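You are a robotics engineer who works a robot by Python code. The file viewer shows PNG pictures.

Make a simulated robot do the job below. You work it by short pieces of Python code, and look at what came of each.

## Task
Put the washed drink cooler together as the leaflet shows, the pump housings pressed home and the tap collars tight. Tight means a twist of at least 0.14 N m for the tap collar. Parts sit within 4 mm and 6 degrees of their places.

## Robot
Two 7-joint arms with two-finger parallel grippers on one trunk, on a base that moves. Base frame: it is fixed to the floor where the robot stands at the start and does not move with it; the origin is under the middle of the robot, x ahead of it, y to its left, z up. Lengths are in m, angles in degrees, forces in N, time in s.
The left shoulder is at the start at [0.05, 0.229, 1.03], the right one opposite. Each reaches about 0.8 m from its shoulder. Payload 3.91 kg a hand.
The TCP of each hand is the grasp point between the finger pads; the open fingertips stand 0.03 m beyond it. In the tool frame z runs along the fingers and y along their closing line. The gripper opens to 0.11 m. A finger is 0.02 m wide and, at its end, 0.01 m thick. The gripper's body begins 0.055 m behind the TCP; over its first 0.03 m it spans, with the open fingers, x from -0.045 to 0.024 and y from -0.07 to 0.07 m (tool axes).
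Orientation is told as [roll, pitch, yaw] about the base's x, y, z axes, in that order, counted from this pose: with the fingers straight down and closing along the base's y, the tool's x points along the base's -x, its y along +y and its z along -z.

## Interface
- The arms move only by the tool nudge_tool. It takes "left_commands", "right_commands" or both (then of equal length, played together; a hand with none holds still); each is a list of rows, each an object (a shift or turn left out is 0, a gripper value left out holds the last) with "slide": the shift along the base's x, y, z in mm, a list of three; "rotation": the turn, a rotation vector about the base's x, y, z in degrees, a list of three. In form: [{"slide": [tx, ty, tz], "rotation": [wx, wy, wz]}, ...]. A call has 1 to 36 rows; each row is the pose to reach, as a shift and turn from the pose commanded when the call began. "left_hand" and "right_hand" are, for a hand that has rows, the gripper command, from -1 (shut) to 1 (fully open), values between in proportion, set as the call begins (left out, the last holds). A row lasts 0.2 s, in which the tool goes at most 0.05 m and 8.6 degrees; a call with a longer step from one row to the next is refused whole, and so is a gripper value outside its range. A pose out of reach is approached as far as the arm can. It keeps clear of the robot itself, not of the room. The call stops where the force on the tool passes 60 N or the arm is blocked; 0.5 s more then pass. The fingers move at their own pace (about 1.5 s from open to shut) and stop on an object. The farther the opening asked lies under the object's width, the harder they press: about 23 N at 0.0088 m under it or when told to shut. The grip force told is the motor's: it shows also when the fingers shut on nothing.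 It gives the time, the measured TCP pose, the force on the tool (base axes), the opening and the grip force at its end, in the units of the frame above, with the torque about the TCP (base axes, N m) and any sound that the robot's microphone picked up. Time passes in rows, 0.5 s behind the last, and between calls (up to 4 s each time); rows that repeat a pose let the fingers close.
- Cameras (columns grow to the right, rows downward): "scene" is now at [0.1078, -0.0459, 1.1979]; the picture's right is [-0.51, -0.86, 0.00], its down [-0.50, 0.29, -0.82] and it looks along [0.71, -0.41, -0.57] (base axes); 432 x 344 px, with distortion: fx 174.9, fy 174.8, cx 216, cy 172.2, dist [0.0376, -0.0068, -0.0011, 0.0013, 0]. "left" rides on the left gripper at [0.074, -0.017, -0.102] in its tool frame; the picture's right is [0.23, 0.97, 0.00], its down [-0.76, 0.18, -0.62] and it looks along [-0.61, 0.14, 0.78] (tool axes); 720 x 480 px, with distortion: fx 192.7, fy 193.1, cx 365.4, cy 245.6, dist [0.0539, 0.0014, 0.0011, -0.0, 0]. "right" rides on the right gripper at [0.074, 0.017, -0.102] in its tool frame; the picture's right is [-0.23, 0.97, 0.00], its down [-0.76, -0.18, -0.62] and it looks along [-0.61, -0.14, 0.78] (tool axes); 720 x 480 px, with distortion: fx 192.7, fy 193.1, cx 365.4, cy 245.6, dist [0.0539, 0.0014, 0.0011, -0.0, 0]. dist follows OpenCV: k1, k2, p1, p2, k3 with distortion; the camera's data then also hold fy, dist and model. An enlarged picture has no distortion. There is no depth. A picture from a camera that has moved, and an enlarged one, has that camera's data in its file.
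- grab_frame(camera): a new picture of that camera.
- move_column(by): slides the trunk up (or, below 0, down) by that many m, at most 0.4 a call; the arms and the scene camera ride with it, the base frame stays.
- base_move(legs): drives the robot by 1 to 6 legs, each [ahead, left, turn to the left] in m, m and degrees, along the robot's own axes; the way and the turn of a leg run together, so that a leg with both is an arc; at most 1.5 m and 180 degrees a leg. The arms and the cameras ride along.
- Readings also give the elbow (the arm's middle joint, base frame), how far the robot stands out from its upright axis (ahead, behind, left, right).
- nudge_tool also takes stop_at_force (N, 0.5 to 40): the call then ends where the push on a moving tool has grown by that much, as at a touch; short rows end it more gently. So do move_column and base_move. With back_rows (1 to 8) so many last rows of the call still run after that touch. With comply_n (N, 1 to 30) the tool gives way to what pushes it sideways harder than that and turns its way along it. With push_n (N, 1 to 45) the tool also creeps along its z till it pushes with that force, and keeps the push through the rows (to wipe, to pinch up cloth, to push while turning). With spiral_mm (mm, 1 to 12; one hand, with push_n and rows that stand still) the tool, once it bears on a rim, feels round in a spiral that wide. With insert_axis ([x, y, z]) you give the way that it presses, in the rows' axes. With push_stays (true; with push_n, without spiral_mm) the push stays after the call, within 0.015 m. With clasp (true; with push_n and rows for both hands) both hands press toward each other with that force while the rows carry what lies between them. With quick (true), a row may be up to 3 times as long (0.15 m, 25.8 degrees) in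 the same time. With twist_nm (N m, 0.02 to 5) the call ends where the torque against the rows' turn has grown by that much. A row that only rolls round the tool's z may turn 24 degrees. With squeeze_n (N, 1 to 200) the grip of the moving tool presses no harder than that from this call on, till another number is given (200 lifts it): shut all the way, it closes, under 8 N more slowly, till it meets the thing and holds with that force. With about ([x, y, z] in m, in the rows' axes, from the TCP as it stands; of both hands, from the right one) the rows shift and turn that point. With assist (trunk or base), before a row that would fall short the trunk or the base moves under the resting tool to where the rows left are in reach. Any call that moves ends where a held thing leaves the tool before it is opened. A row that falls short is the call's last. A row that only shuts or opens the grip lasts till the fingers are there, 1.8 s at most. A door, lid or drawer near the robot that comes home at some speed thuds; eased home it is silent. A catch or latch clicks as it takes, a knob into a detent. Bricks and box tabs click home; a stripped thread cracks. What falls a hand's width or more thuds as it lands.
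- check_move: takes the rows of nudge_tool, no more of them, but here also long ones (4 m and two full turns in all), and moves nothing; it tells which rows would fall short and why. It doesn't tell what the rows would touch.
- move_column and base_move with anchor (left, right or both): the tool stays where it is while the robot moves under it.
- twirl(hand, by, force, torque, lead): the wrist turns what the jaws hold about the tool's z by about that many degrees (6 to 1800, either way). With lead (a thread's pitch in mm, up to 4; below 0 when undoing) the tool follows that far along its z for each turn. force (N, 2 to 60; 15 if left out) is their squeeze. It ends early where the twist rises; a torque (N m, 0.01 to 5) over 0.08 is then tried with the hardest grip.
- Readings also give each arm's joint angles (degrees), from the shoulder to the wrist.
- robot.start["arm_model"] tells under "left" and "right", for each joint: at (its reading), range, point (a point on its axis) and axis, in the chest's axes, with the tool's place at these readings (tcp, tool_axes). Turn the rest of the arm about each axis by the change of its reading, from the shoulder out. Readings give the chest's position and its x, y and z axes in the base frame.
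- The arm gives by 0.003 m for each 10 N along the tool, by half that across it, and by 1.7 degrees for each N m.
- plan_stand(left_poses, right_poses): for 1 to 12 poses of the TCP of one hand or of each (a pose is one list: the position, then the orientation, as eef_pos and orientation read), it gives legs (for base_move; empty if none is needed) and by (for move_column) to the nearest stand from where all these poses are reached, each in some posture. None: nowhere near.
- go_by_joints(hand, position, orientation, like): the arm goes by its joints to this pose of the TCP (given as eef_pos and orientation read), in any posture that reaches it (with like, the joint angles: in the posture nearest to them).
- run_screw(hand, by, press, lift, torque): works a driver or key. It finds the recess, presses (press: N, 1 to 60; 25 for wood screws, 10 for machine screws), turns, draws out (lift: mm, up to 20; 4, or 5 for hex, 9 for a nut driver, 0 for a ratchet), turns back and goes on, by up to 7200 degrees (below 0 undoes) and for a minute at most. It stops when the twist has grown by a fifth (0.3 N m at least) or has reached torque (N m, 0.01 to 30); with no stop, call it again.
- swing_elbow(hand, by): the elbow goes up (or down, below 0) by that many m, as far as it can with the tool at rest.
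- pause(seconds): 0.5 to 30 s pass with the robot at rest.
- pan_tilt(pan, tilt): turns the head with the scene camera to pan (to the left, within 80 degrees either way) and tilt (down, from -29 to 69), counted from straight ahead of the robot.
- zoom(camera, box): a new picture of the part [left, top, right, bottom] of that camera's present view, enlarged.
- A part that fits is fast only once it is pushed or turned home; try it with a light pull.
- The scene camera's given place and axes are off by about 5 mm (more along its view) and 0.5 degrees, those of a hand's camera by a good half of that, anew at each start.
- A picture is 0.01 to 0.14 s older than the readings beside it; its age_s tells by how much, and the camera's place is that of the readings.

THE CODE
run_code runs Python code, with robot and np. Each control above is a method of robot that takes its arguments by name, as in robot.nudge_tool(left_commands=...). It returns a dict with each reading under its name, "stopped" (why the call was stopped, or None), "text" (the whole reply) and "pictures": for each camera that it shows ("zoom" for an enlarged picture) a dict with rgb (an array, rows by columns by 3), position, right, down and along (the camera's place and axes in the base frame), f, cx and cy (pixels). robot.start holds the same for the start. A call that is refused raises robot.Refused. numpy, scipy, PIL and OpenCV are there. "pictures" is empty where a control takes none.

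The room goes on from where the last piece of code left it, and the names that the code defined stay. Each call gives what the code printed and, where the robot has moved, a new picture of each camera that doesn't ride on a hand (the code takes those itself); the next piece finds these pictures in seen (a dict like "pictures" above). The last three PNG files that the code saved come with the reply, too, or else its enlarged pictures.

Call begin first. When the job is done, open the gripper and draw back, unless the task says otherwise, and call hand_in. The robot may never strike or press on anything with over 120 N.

Request:
begin()

```text
The code runs in /workdir/runs/start0.
t: 0.0
left_eef_pos: [0.4825, 0.1867, 0.9591]
left_orientation: [0.1, 0.0, 0.0]
left_contact_force: [-0.3, -0.6, 0.6]
left_moment: [-0.03, -0.01, -0.02]
left_gripper_width: 0.1103
left_grip_force: 0.0
left_joint angles: [86.3, 36.2, -62.7, 92.6, 87.9, -115.2, 55.1]
left_elbow: [0.3116, 0.3995, 1.0225]
right_eef_pos: [0.3936, -0.1362, 1.012]
right_orientation: [-0.1, 0.1, 0.0]
right_contact_force: [-1.3, 0.1, -0.3]
right_moment: [0.0, 0.01, 0.01]
right_gripper_width: 0.11
right_grip_force: 0.1
right_joint angles: [96.6, 35.3, -65.4, 107.1, -75.3, 115.2, -103.8]
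right_elbow: [0.3072, -0.3917, 1.069]
trunk travel left (down, up): [-0.25, 0.253]
robot x, y, heading: [-0.0048, 0.0024, -0.1]
stands out: [0.53, 0.295, 0.471, 0.461]
chest position: [-0.0009, 0.0012, 1.0301]
chest axes: [[1.0, 0.0, 0.0], [0.0, 1.0, 0.0], [0.0, 0.0, 1.0]]
head pan, tilt: [-30.3, 35.1]
at 0 s; pictures: scene
```

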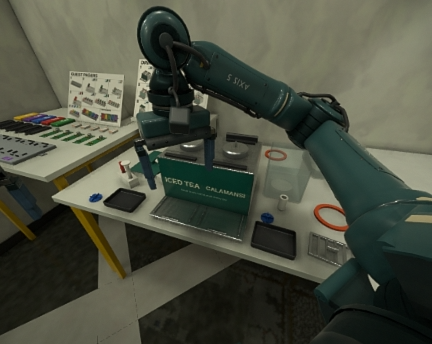

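```python
from PIL import Image
import cv2, json
def save(p,name,scale=1):
    im=Image.fromarray(np.asarray(p['rgb']).astype(np.uint8))
    if scale!=1: im=im.resize((int(im.width*scale),int(im.height*scale)),Image.LANCZOS)
    im.save(name)
print(robot.start.keys())
print(robot.start['arm_model'])
for c in ['left','right','scene']:
    r=robot.grab_frame(camera=c)
    p=r['pictures'][c]
    print({k:v for k,v in p.items() if k!='rgb'})
    save(p,c+'.png',2 if c!='scene' else 3)
```

```text
dict_keys(['stopped', 'text', 't', 'left_eef_pos', 'left_orientation', 'left_contact_force', 'left_moment', 'left_gripper_width', 'left_grip_force', 'left_joint angles', 'left_elbow', 'right_eef_pos', 'right_orientation', 'right_contact_force', 'right_moment', 'right_gripper_width', 'right_grip_force', 'right_joint angles', 'right_elbow', 'trunk travel left (down, up)', 'robot x, y, heading', 'stands out', 'chest position', 'chest axes', 'head pan, tilt', 'pictures', 'arm_model'])
{'left': {'at': [86.28, 36.22, -62.72, 92.56, 87.88, -115.17, 55.14], 'range': [[-66.0, 170.0], [-23.0, 147.0], [-147.0, 147.0], [2.0, 144.0], [-164.0, 164.0], [-115.0, 115.0], [-172.0, 172.0]], 'point': [[0.05, 0.1646, 0.0], [0.05, 0.229, 0.0], [0.1249, 0.284, -0.0049], [0.3106, 0.3978, -0.0078], [0.3769, 0.3377, 0.0324], [0.4824, 0.1862, 0.1191], [0.4824, 0.1862, 0.0641]], 'axis': [[0.0, -1.0, 0.0], [0.0649, 0.0, 0.9979], [-0.8051, -0.5909, 0.0524], [0.2126, -0.3698, -0.9045], [-0.5173, 0.7427, -0.4252], [-0.8205, -0.5716, 0.0], [0.0001, 0.0, 1.0]], 'slides': [False, False, False, False, False, False, False], 'tcp': [0.4824, 0.1862, -0.0709], 'tool_axes': [[-1.0, 0.0, 0.0001], [0.0, 1.0, 0.0], [-0.0001, 0.0, -1.0]]}, 'right': {'at': [96.64, 35.34, -65.42, 107.1, -75.31, 115.16, -103.76], 'range': [[-66.0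, 170.0], [-23.0, 147.0], [-147.0, 147.0], [2.0, 144.0], [-164.0, 164.0], [-115.0, 115.0], [-172.0, 172.0]], 'point': [[0.05, -0.1646, 0.0], [0.05, -0.229, 0.0], [0.1254, -0.2828, 0.0088], [0.3107, -0.3935, 0.0387], [0.3496, -0.3158, 0.0841], [0.3935, -0.1365, 0.1709], [0.3935, -0.1364, 0.1159]], 'axis': [[0.0, -1.0, 0.0], [0.1156, 0.0, -0.9933], [0.8102, -0.5785, 0.0943], [-0.3441, -0.3392, 0.8755], [0.2153, 0.8791, 0.4253], [-0.9713, 0.2378, 0.0001], [0.0, 0.0001, -1.0]], 'slides': [False, False, False, False, False, False, False], 'tcp': [0.3935, -0.1364, -0.0191], 'tool_axes': [[-1.0, 0.0, 0.0], [0.0, 1.0, 0.0001], [0.0, 0.0001, -1.0]]}}
{'position': array([0.4094, 0.1681, 1.0621]), 'right': array([-2.283e-01,  9.736e-01, -4.000e-04]), 'down': array([0.7618, 0.1789, 0.6226]), 'along': array([ 0.6061,  0.1418, -0.7826]), 'f': 192.7, 'cx': 365.4, 'cy': 245.6, 'fy': 193.1, 'dist': array([ 0.0539,  0.0014,  0.0011, -0.    ,  0.    ]), 'model': 'radial', 'age_s': 0.124}
{'position': array([ 0.3198, -0.1184,  1.113 ]), 'right': array([2.273e-01, 9.738e-01, 8.000e-04]), 'down': array([ 0.7618, -0.1783,  0.6228]), 'along': array([ 0.6066, -0.1409, -0.7824]), 'f': 192.7, 'cx': 365.4, 'cy': 245.6, 'fy': 193.1, 'dist': array([ 0.0539,  0.0014,  0.0011, -0.    ,  0.    ]), 'model': 'radial', 'age_s': 0.115}
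{'position': array([ 0.1078, -0.0459,  1.1979]), 'right': array([-0.5052, -0.863 ,  0.    ]), 'down': array([-0.4961,  0.2904, -0.8182]), 'along': array([ 0.7062, -0.4133, -0.5749]), 'f': 174.9, 'cx': 216.0, 'cy': 172.2, 'fy': 174.8, 'dist': array([ 0.0376, -0.0068, -0.0011,  0.0013,  0.    ]), 'model': 'radial', 'age_s': 0.101}
at 0 s; pictures: left.png, right.png, scene.png
```

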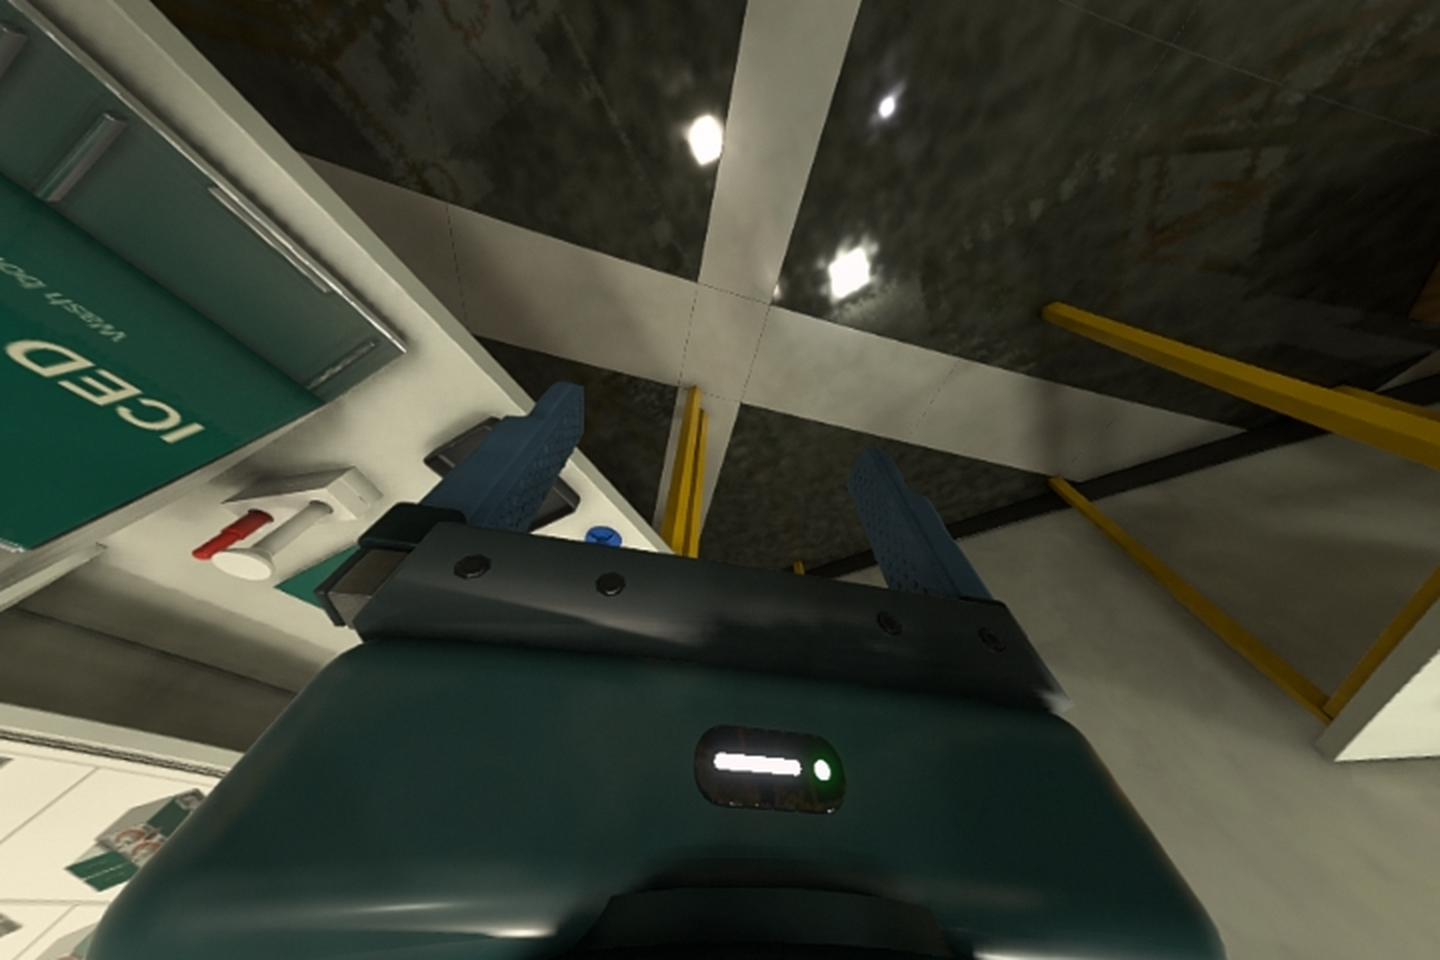

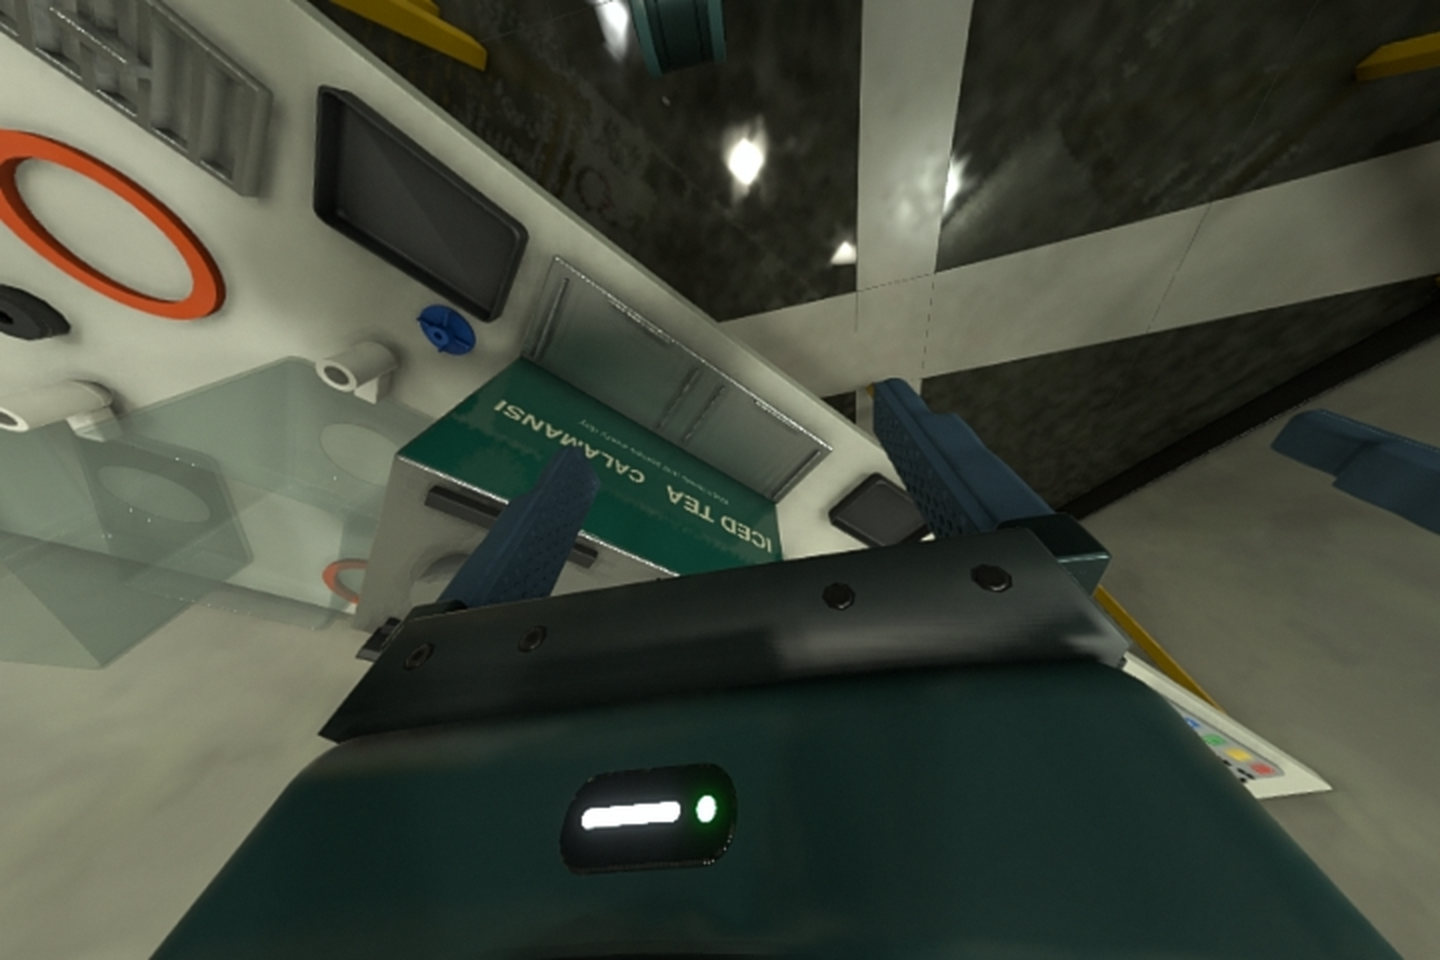

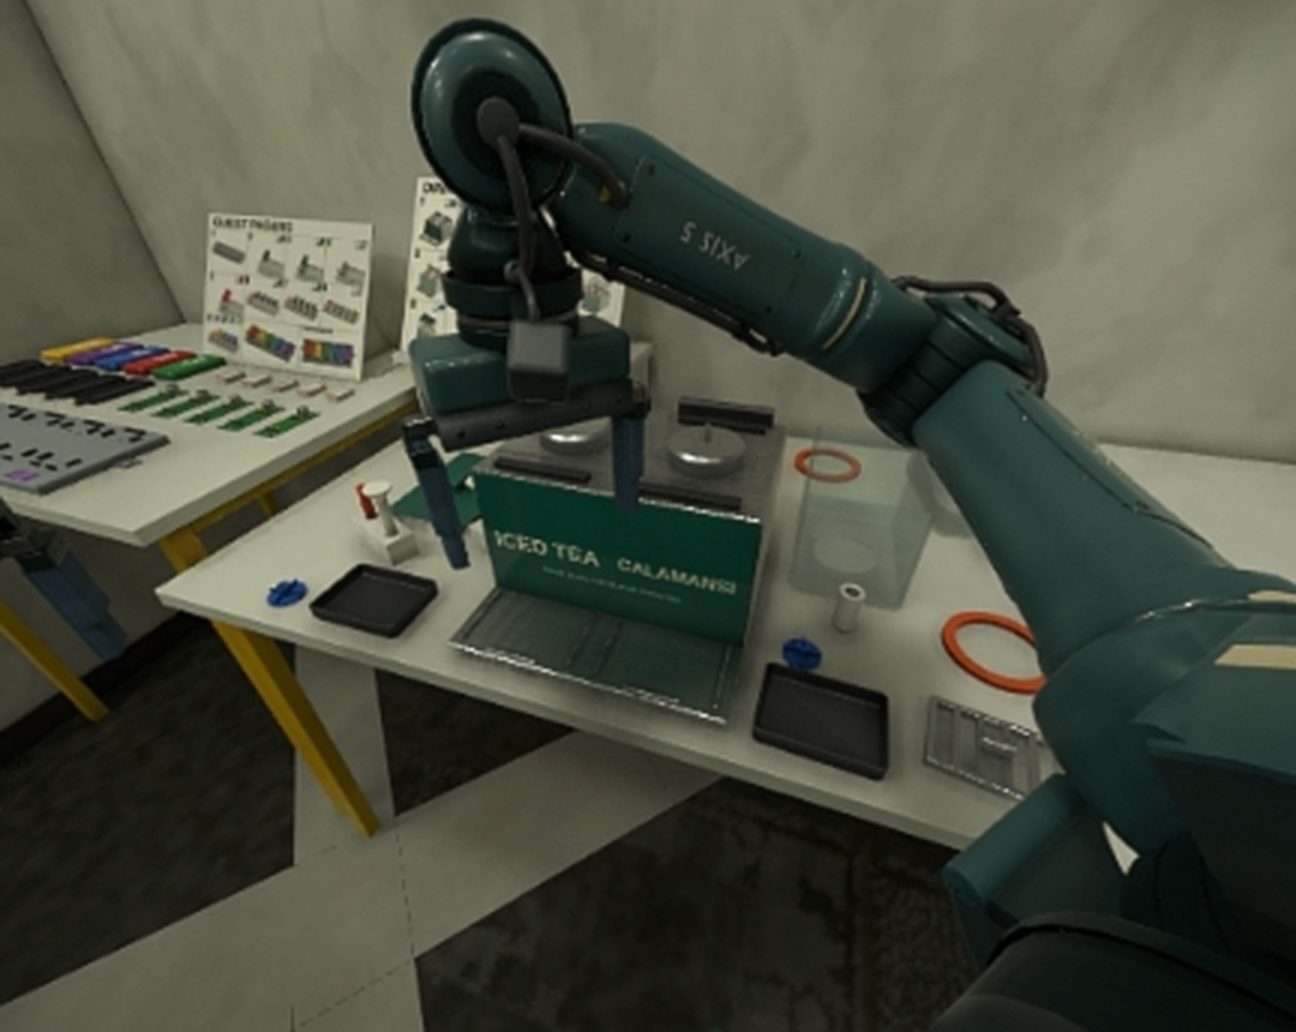

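```python
from scipy.spatial.transform import Rotation as Rot
def ray(p,u,v):
    K=np.array([[p['f'],0,p['cx']],[0,p.get('fy',p['f']),p['cy']],[0,0,1.]])
    d=p.get('dist',None)
    if d is not None:
        x,y=cv2.undistortPointsIter(np.array([[[u,v]]],float),K,np.array(d,float),None,None,(3,100,1e-9))[0,0]
    else:
        x=(u-p['cx'])/p['f']; y=(v-p['cy'])/p.get('fy',p['f'])
    r=np.array(p['right'])*x+np.array(p['down'])*y+np.array(p['along'])
    return np.array(p['position'],float), r/np.linalg.norm(r)
def onz(p,u,v,z):
    o,r=ray(p,u,v); return o+r*(z-o[2])/r[2]
def tri(*obs):
    A=np.zeros((3,3));b=np.zeros(3);rs=[]
    for p,u,v in obs:
        o,r=ray(p,u,v);M=np.eye(3)-np.outer(r,r);A+=M;b+=M@o;rs.append((o,M))
    X=np.linalg.solve(A,b)
    return X,[round(float(np.linalg.norm(M@(X-o))*1000),1) for o,M in rs]
def proj(p,X):
    X=np.atleast_2d(X)-np.array(p['position'])
    c=np.stack([X@np.array(p['right']),X@np.array(p['down']),X@np.array(p['along'])],1)
    K=np.array([[p['f'],0,p['cx']],[0,p.get('fy',p['f']),p['cy']],[0,0,1.]])
    d=p.get('dist',None)
    d=np.zeros(5) if d is None else np.array(d,float)
    return cv2.projectPoints(c,np.zeros(3),np.zeros(3),K,d)[0][:,0]
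def grab(c): return robot.grab_frame(camera=c)['pictures'][c]
S0=grab('scene');R0=grab('right');L0=grab('left')
np.set_printoptions(precision=4,suppress=True,linewidth=160)
print(tri((S0,802/3,652/3),(R0,445/2,330/2)))
print(tri((S0,724/3,720/3),(R0,556/2,256/2)))
print(tri((S0,451/3,644/3),(R0,832/2,449/2),(L0,408/2,351/2)))
print(tri((S0,760/3,519/3),(R0,399/2,455/2)))
print(tri((S0,287/3,591/3),(L0,603/2,538/2)))
```

```text
(array([ 0.3718, -0.4085,  0.7184]), [1.7, 1.7])
(array([ 0.3381, -0.2693,  0.7341]), [1.8, 1.8])
(array([ 0.5782, -0.0596,  0.7343]), [4.0, 1.2, 3.2])
(array([ 0.4032, -0.3413,  0.9116]), [0.5, 0.5])
(array([0.7628, 0.0964, 0.7376]), [0.8, 0.8])
at 0 s; pictures: none, as the robot has not moved
```

```python
r=robot.move_column(by=0.2)
print(r['text'])
for i,(pan,tilt) in enumerate([(-70,45),(-25,60),(20,35)]):
    robot.pan_tilt(pan=pan,tilt=tilt)
    p=grab('scene'); save(p,f's{i}.png',3)
```

```text
t: 2.9
left_eef_pos: [0.4834, 0.1855, 1.1576]
left_orientation: [0.1, 0.0, 0.0]
left_contact_force: [0.4, -0.6, -1.1]
left_moment: [0.0, 0.02, 0.05]
left_gripper_width: 0.1103
left_grip_force: 0.0
left_joint angles: [86.9, 36.3, -63.2, 92.4, 88.4, -115.0, 55.2]
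left_elbow: [0.3097, 0.3985, 1.2225]
right_eef_pos: [0.3932, -0.1353, 1.2113]
right_orientation: [-0.1, 0.1, 0.0]
right_contact_force: [0.6, 0.0, 0.0]
right_moment: [-0.01, 0.05, -0.02]
right_gripper_width: 0.11
right_grip_force: 0.0
right_joint angles: [97.3, 35.3, -65.8, 106.8, -74.9, 115.1, -103.8]
right_elbow: [0.3124, -0.3893, 1.2692]
trunk travel left (down, up): [-0.45, 0.053]
robot x, y, heading: [-0.0048, 0.0024, -0.1]
stands out: [0.53, 0.295, 0.471, 0.461]
chest position: [-0.0001, -0.0005, 1.2279]
chest axes: [[1.0, 0.0, 0.0], [0.0, 1.0, 0.0], [0.0, 0.0, 1.0]]
head pan, tilt: [-30.3, 35.1]
at 7 s; pictures: scene, s0.png, s1.png, s2.png
```

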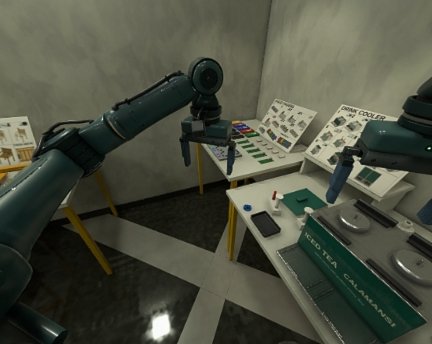

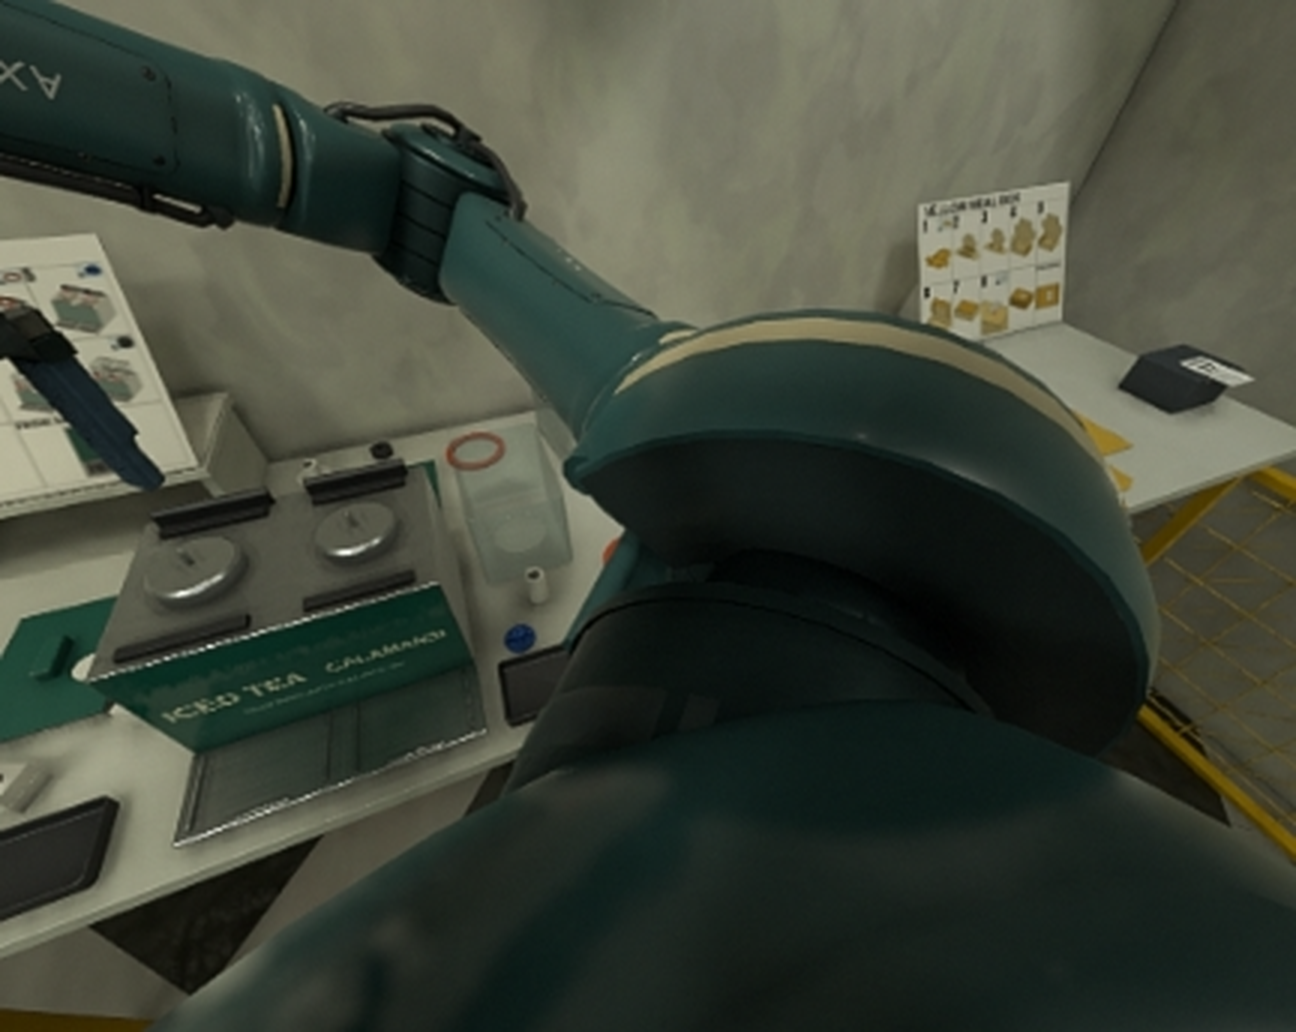

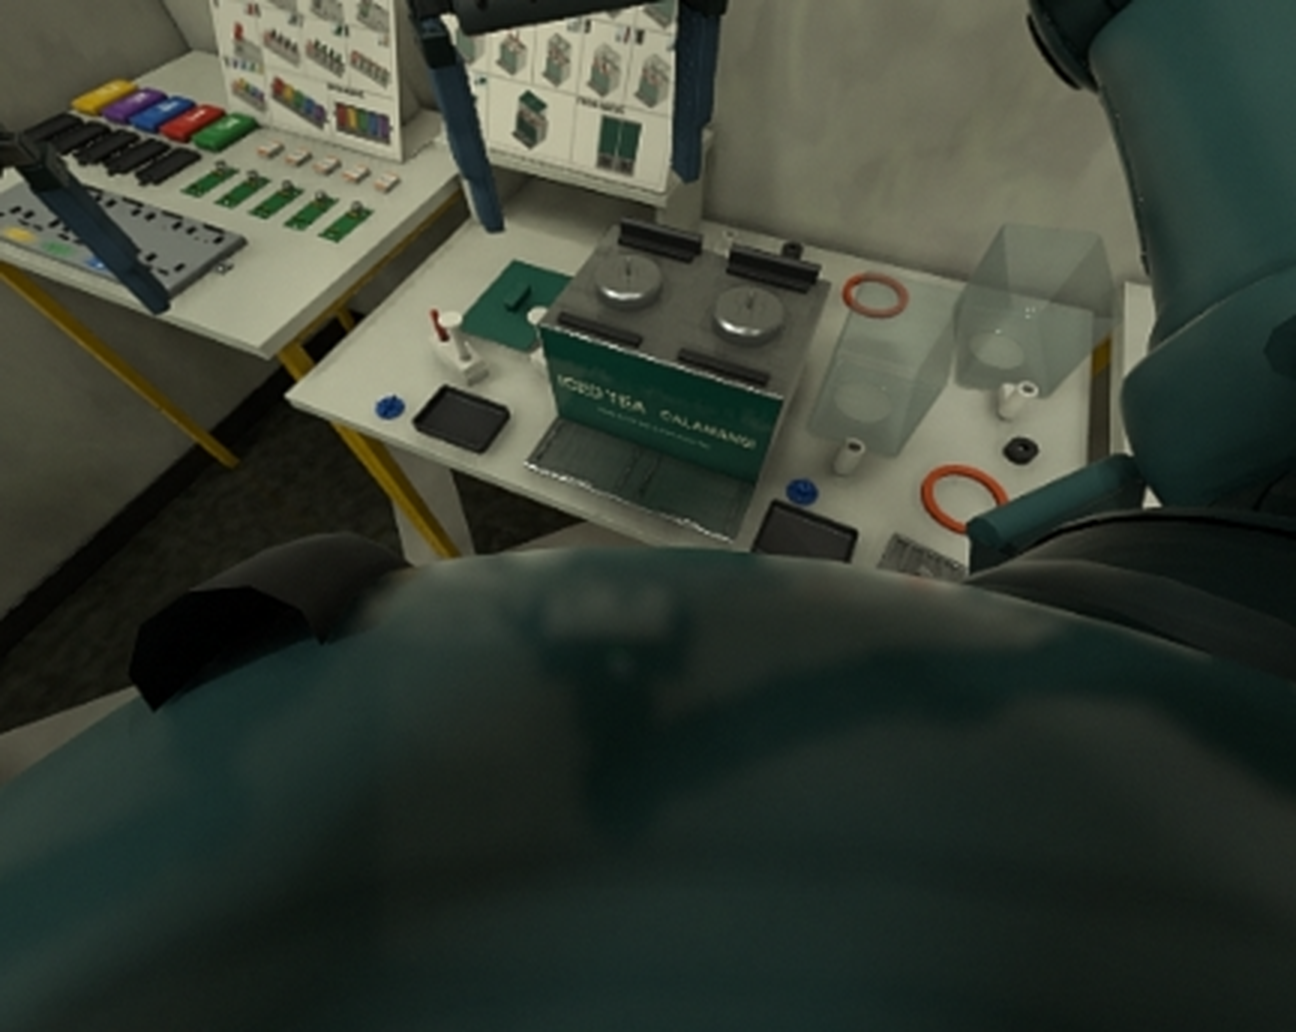

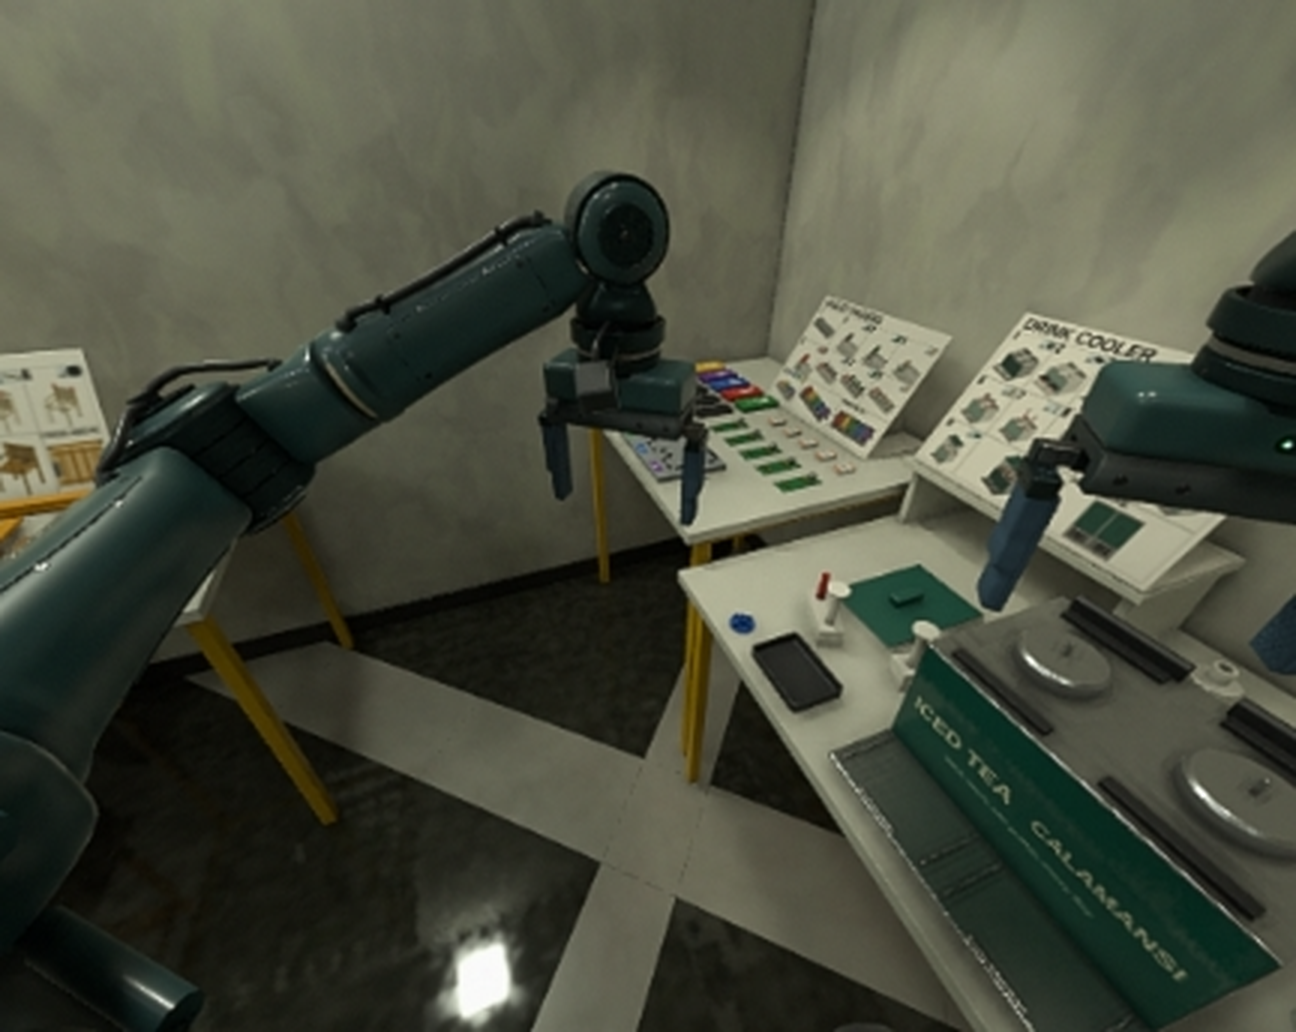

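```python
def R_of(ori):
    return Rot.from_euler('xyz',ori,degrees=True).as_matrix()@np.diag([-1.,1,-1])
last={}
def upd(r):
    for k,v in r.items():
        if k!='pictures': last[k]=v
    return r
def brief(r,h=None):
    upd(r)
    for hh in ([h] if h else ['left','right']):
        print(hh,'pos',r[hh+'_eef_pos'],'ori',r[hh+'_orientation'],'F',r[hh+'_contact_force'],'M',r[hh+'_moment'],'w',r[hh+'_gripper_width'],'g',r[hh+'_grip_force'])
    if r['stopped']: print('STOPPED',r['stopped'])
    extra=[l for l in r['text'].split('\n') if not any(l.startswith(s) for s in ['t:','left_','right_','trunk travel','robot x','stands out','chest','head pan'])]
    if extra: print('  ',' | '.join(extra))
rows=[{'slide':[-40*i/6*1,-150*i/6,0]} for i in range(1,7)]
r=robot.nudge_tool(right_commands=rows); brief(r)
robot.pan_tilt(pan=-18,tilt=22)
p=grab('scene'); save(p,'s0.png',3)
```

```text
left pos [0.4828, 0.1868, 1.159] ori [0.1, 0.0, 0.0] F [-0.2, 0.1, -0.7] M [0.05, -0.02, -0.01] w 0.1103 g 0.2
right pos [0.3529, -0.2845, 1.2104] ori [-0.1, 0.1, 0.0] F [0.6, -0.1, -0.5] M [-0.04, -0.01, 0.01] w 0.11 g 0.0
   right joints allow a turn about the tool's z of: [300.0, -50.0]
at 11 s; pictures: scene, s0.png
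```

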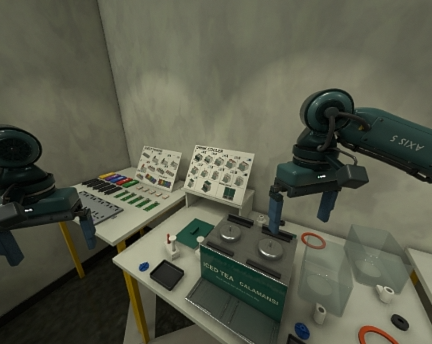

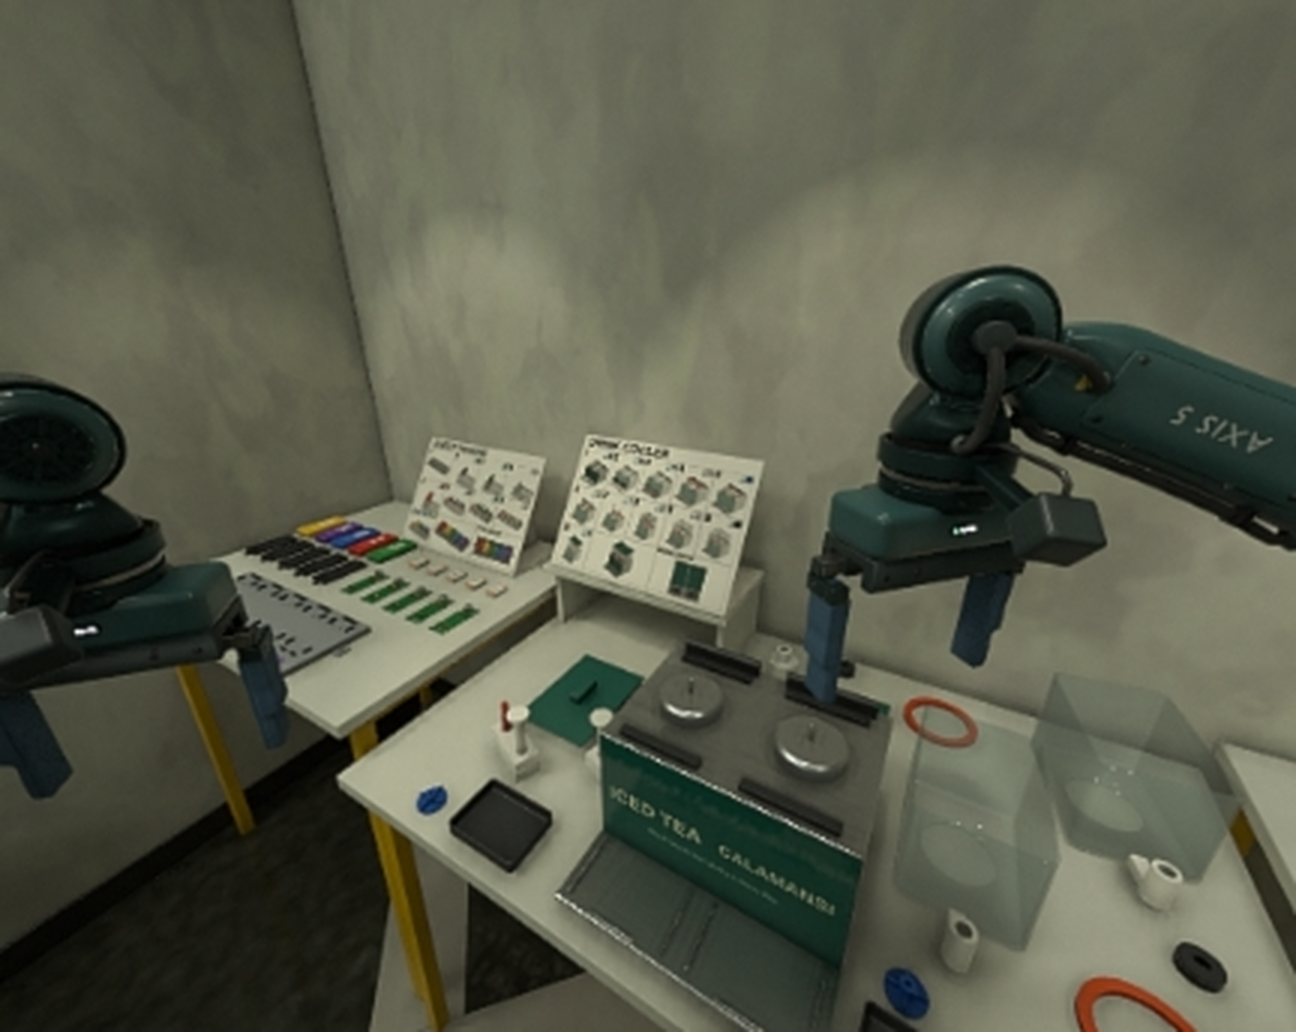

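```python
def zoom(c,box,name=None,scale=1):
    r=robot.zoom(camera=c,box=[int(b) for b in box]); p=r['pictures']['zoom']
    if name: save(p,name,scale)
    return p
z=zoom('scene',[182,140,258,208],'z.png',2); print(z['rgb'].shape,{k:v for k,v in z.items() if k!='rgb'})
```

```text
(343, 432, 3) {'position': array([ 0.1207, -0.0296,  1.4185]), 'right': array([-0.3084, -0.9512,  0.    ]), 'down': array([-0.3578,  0.116 , -0.9266]), 'along': array([ 0.8814, -0.2858, -0.3761]), 'f': 883.6, 'cx': 196.0, 'cy': 162.1, 'age_s': 0.103}
at 11 s; pictures: z.png
```

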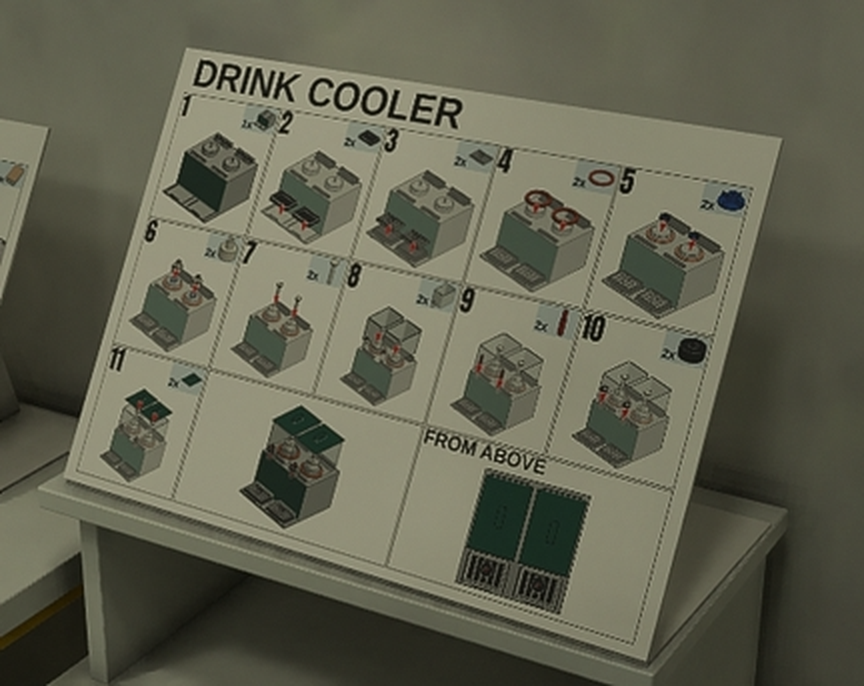

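```python
r=robot.base_move(legs=[[0,0,-49]]); brief(r); print(r['text'])
robot.pan_tilt(pan=0,tilt=45)
p=grab('scene'); save(p,'s0.png',3)
save(grab('left'),'left.png',2);save(grab('right'),'right.png',2)
```

```text
left pos [0.4543, -0.2456, 1.1601] ori [0.0, 0.1, -49.5] F [0.3, 0.2, -0.6] M [0.02, 0.0, 0.05] w 0.1103 g 0.0
right pos [0.0127, -0.4539, 1.2114] ori [-0.1, 0.0, -49.5] F [-0.5, 0.2, -1.2] M [0.01, -0.03, 0.02] w 0.11 g 0.1
t: 13.3
left_eef_pos: [0.4543, -0.2456, 1.1601]
left_orientation: [0.0, 0.1, -49.5]
left_contact_force: [0.3, 0.2, -0.6]
left_moment: [0.02, 0.0, 0.05]
left_gripper_width: 0.1103
left_grip_force: 0.0
left_joint angles: [86.8, 36.3, -63.3, 92.5, 88.3, -114.9, 55.2]
left_elbow: [0.5038, 0.0244, 1.2229]
right_eef_pos: [0.0127, -0.4539, 1.2114]
right_orientation: [-0.1, 0.0, -49.5]
right_contact_force: [-0.5, 0.2, -1.2]
right_moment: [0.01, -0.03, 0.02]
right_gripper_width: 0.11
right_grip_force: 0.1
right_joint angles: [111.1, 66.0, -80.1, 117.0, -67.9, 111.4, -124.0]
right_elbow: [-0.2639, -0.4659, 1.285]
trunk travel left (down, up): [-0.449, 0.054]
robot x, y, heading: [-0.003, 0.0012, -49.7]
stands out: [0.53, 0.295, 0.471, 0.569]
chest position: [0.0008, 0.0002, 1.2289]
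chest axes: [[0.6495, -0.7604, 0.0], [0.7604, 0.6495, -0.0002], [0.0002, 0.0001, 1.0]]
head pan, tilt: [-18.0, 22.1]
at 15 s; pictures: scene, s0.png, left.png, right.png
```

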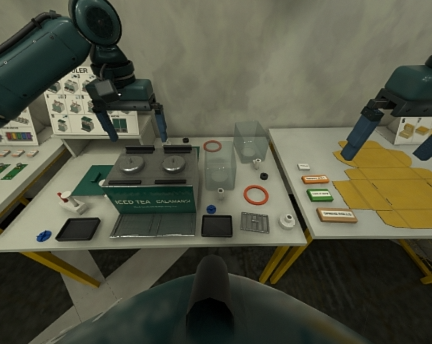

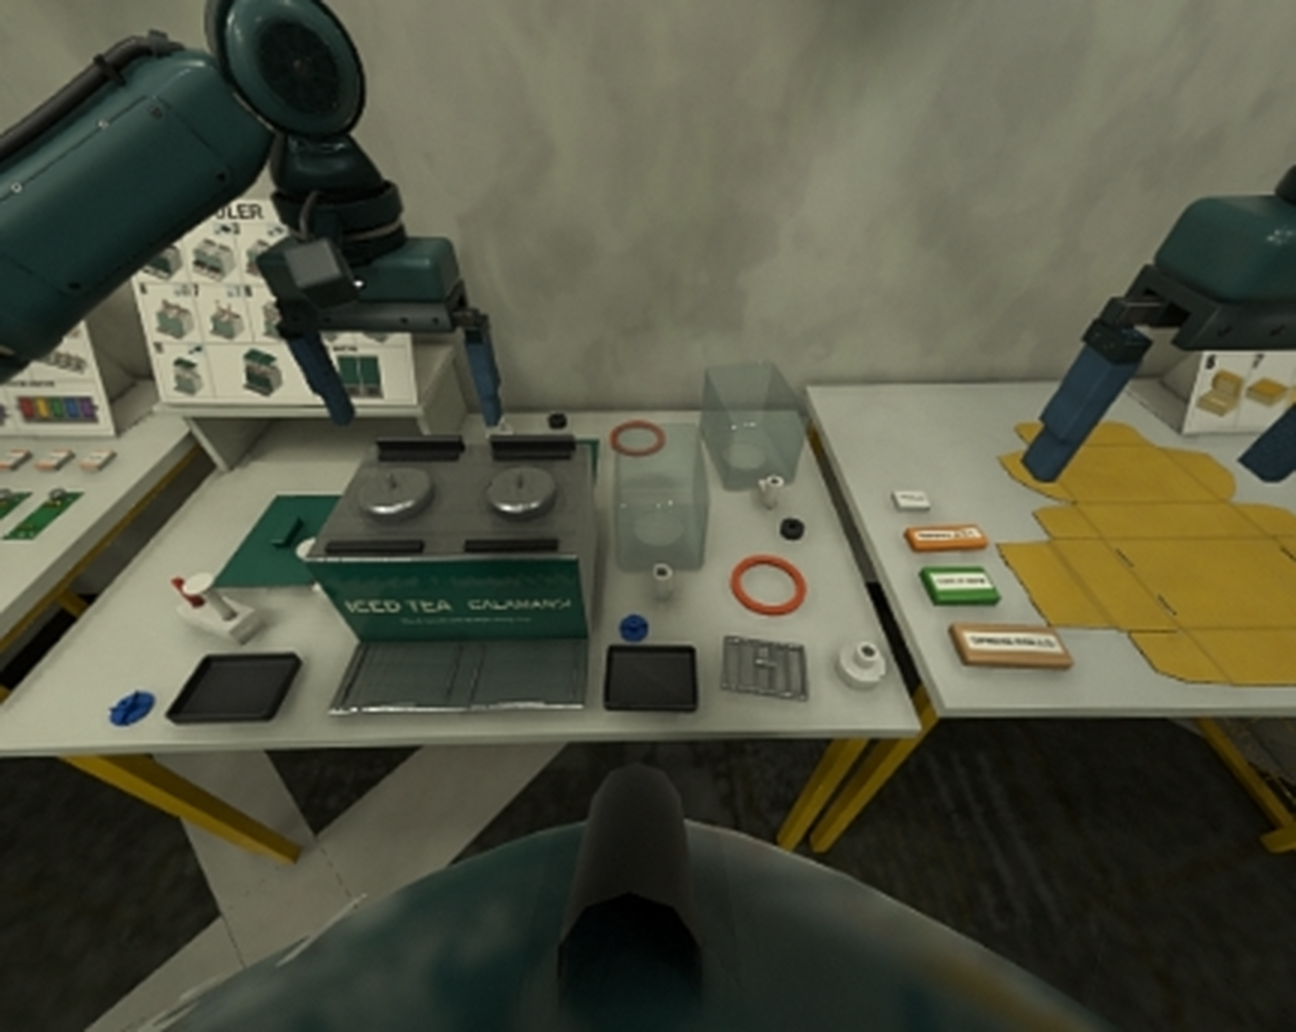

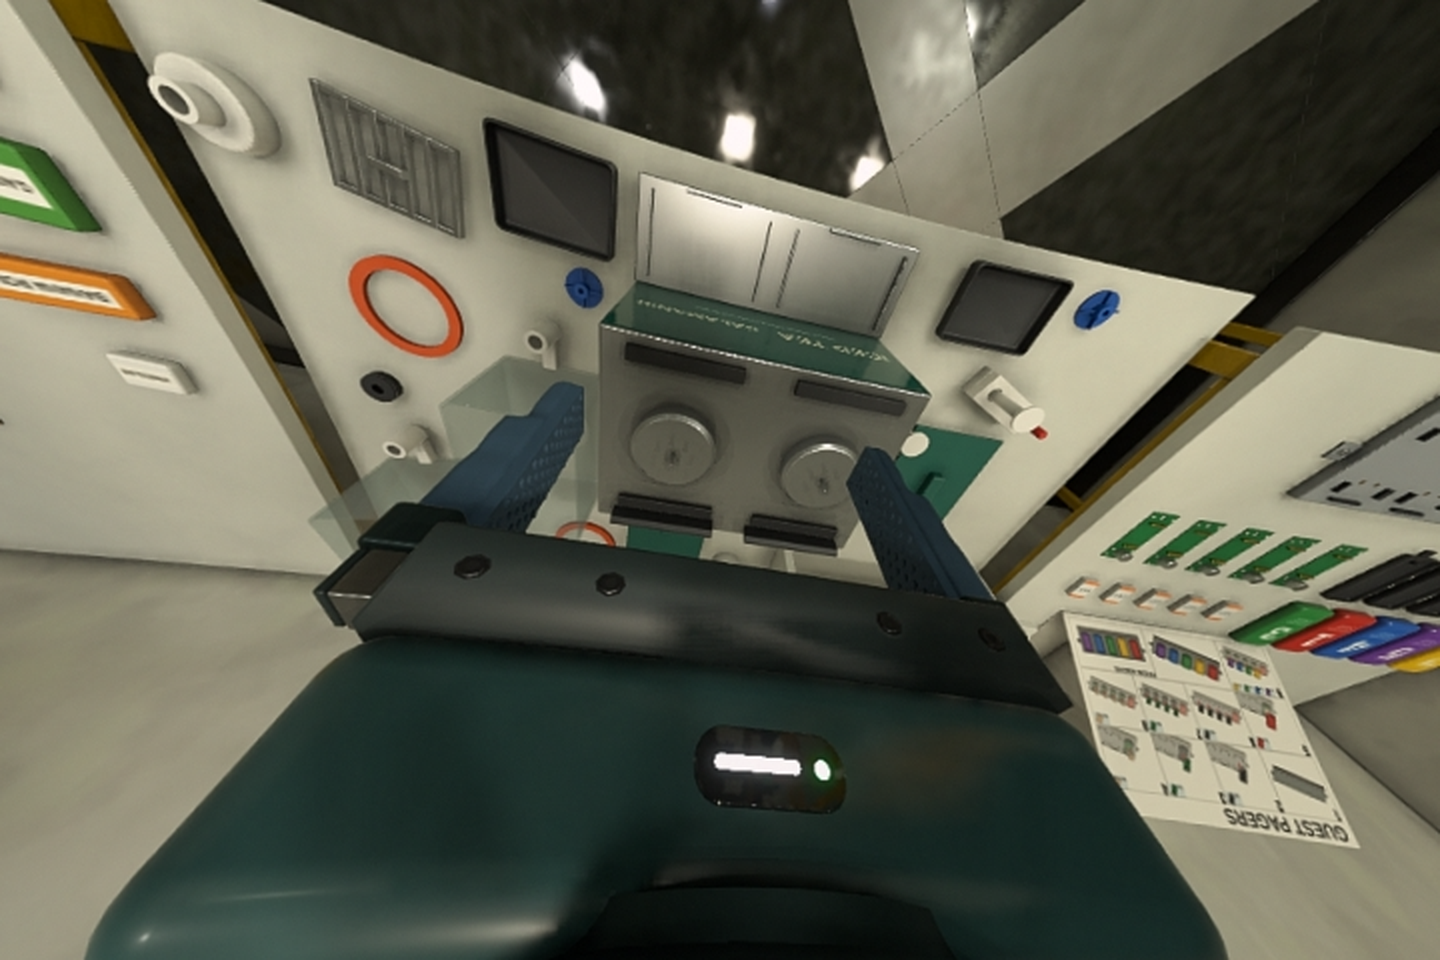

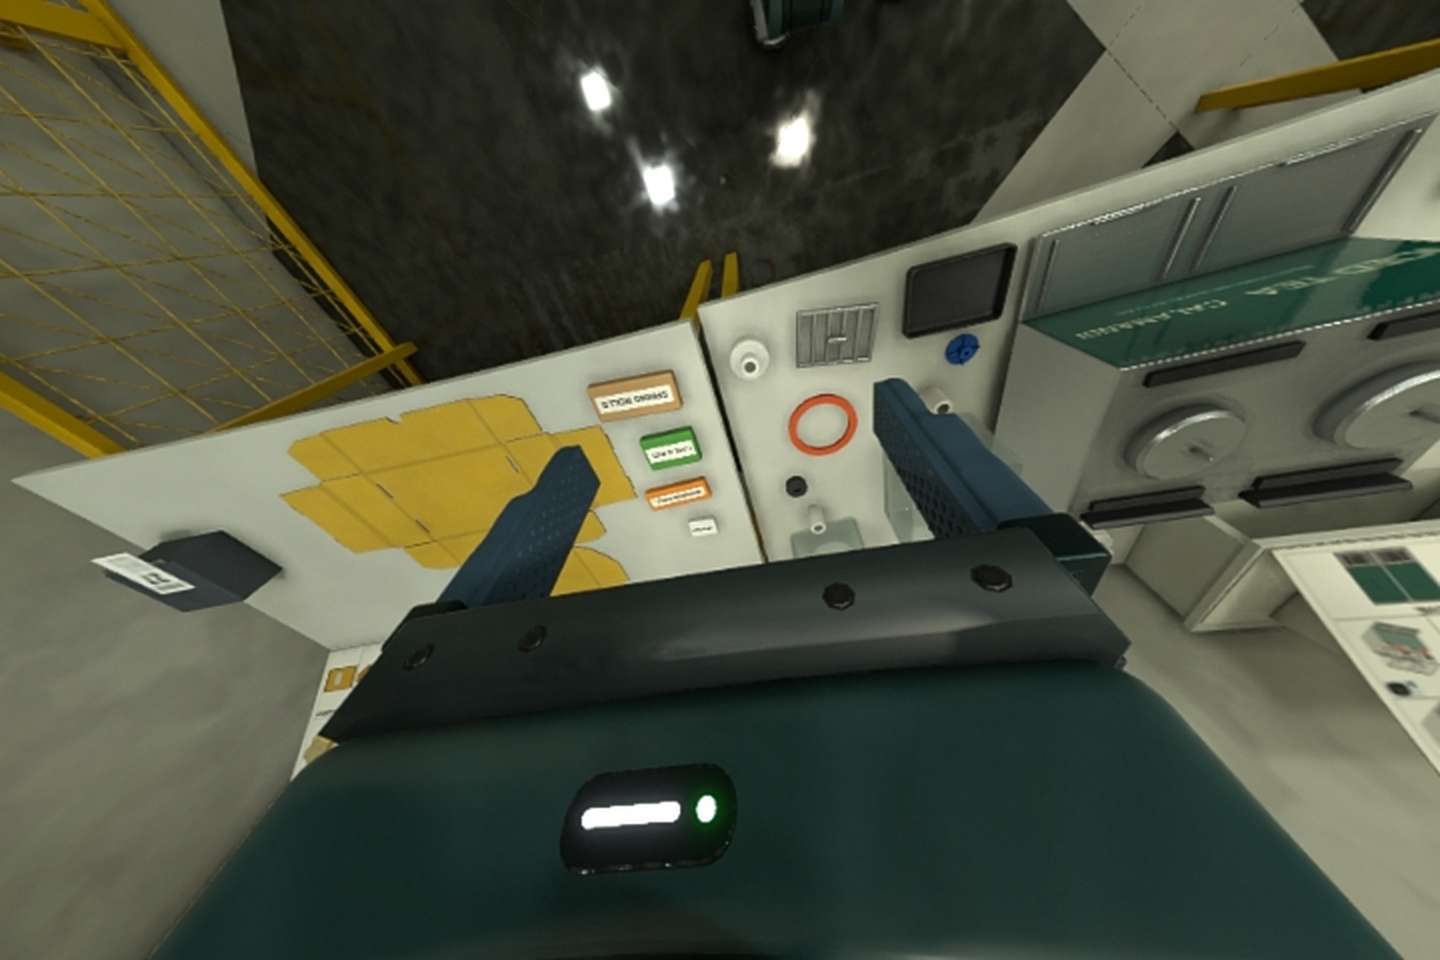

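```python
S1=grab('scene');L1=grab('left');R1=grab('right')
a=tri((S1,578/3,557/3),(L1,599/2,322/2),(R1,1120/2,369/2));print('top front right',a)
b=tri((S1,306/3,559/3),(L1,930/2,395/2));print('top front left',b)
c=tri((S1,586/3,707/3),(L1,640/2,173/2),(R1,1036/2,236/2));print('foot front right',c)
d=tri((S1,331/3,712/3),(L1,920/2,250/2),(R1,1437/2,113/2));print('foot front left',d)
e=tri((S1,919/3,735/3),(R1,697/2,306/2));print('table front right',e)
for p,q in [(a,b),(c,d)]:
    v=q[0]-p[0];print(np.degrees(np.arctan2(v[1],v[0]))-90,np.linalg.norm(v))
f=onz(L1,1256/2,295/2,e[0][2]);print(f); v=f-e[0];print(np.degrees(np.arctan2(v[1],v[0]))-90,np.linalg.norm(v))
```

```text
top front right (array([ 0.4045, -0.3467,  0.9078]), [4.1, 3.5, 1.5])
top front left (array([ 0.6518, -0.1382,  0.8961]), [3.7, 3.7])
foot front right (array([ 0.3379, -0.2732,  0.7272]), [5.1, 5.4, 2.6])
foot front left (array([ 0.5786, -0.0604,  0.7335]), [6.6, 6.3, 5.1])
table front right (array([-0.0034, -0.5371,  0.6906]), [3.0, 3.0])
-49.87458736549035 0.3236791124419692
-48.515627013845595 0.3212515279345594
[0.9002 0.2506 0.6906]
-48.92101702336158 1.1987383853509335
at 15 s; pictures: none, as the robot has not moved
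```

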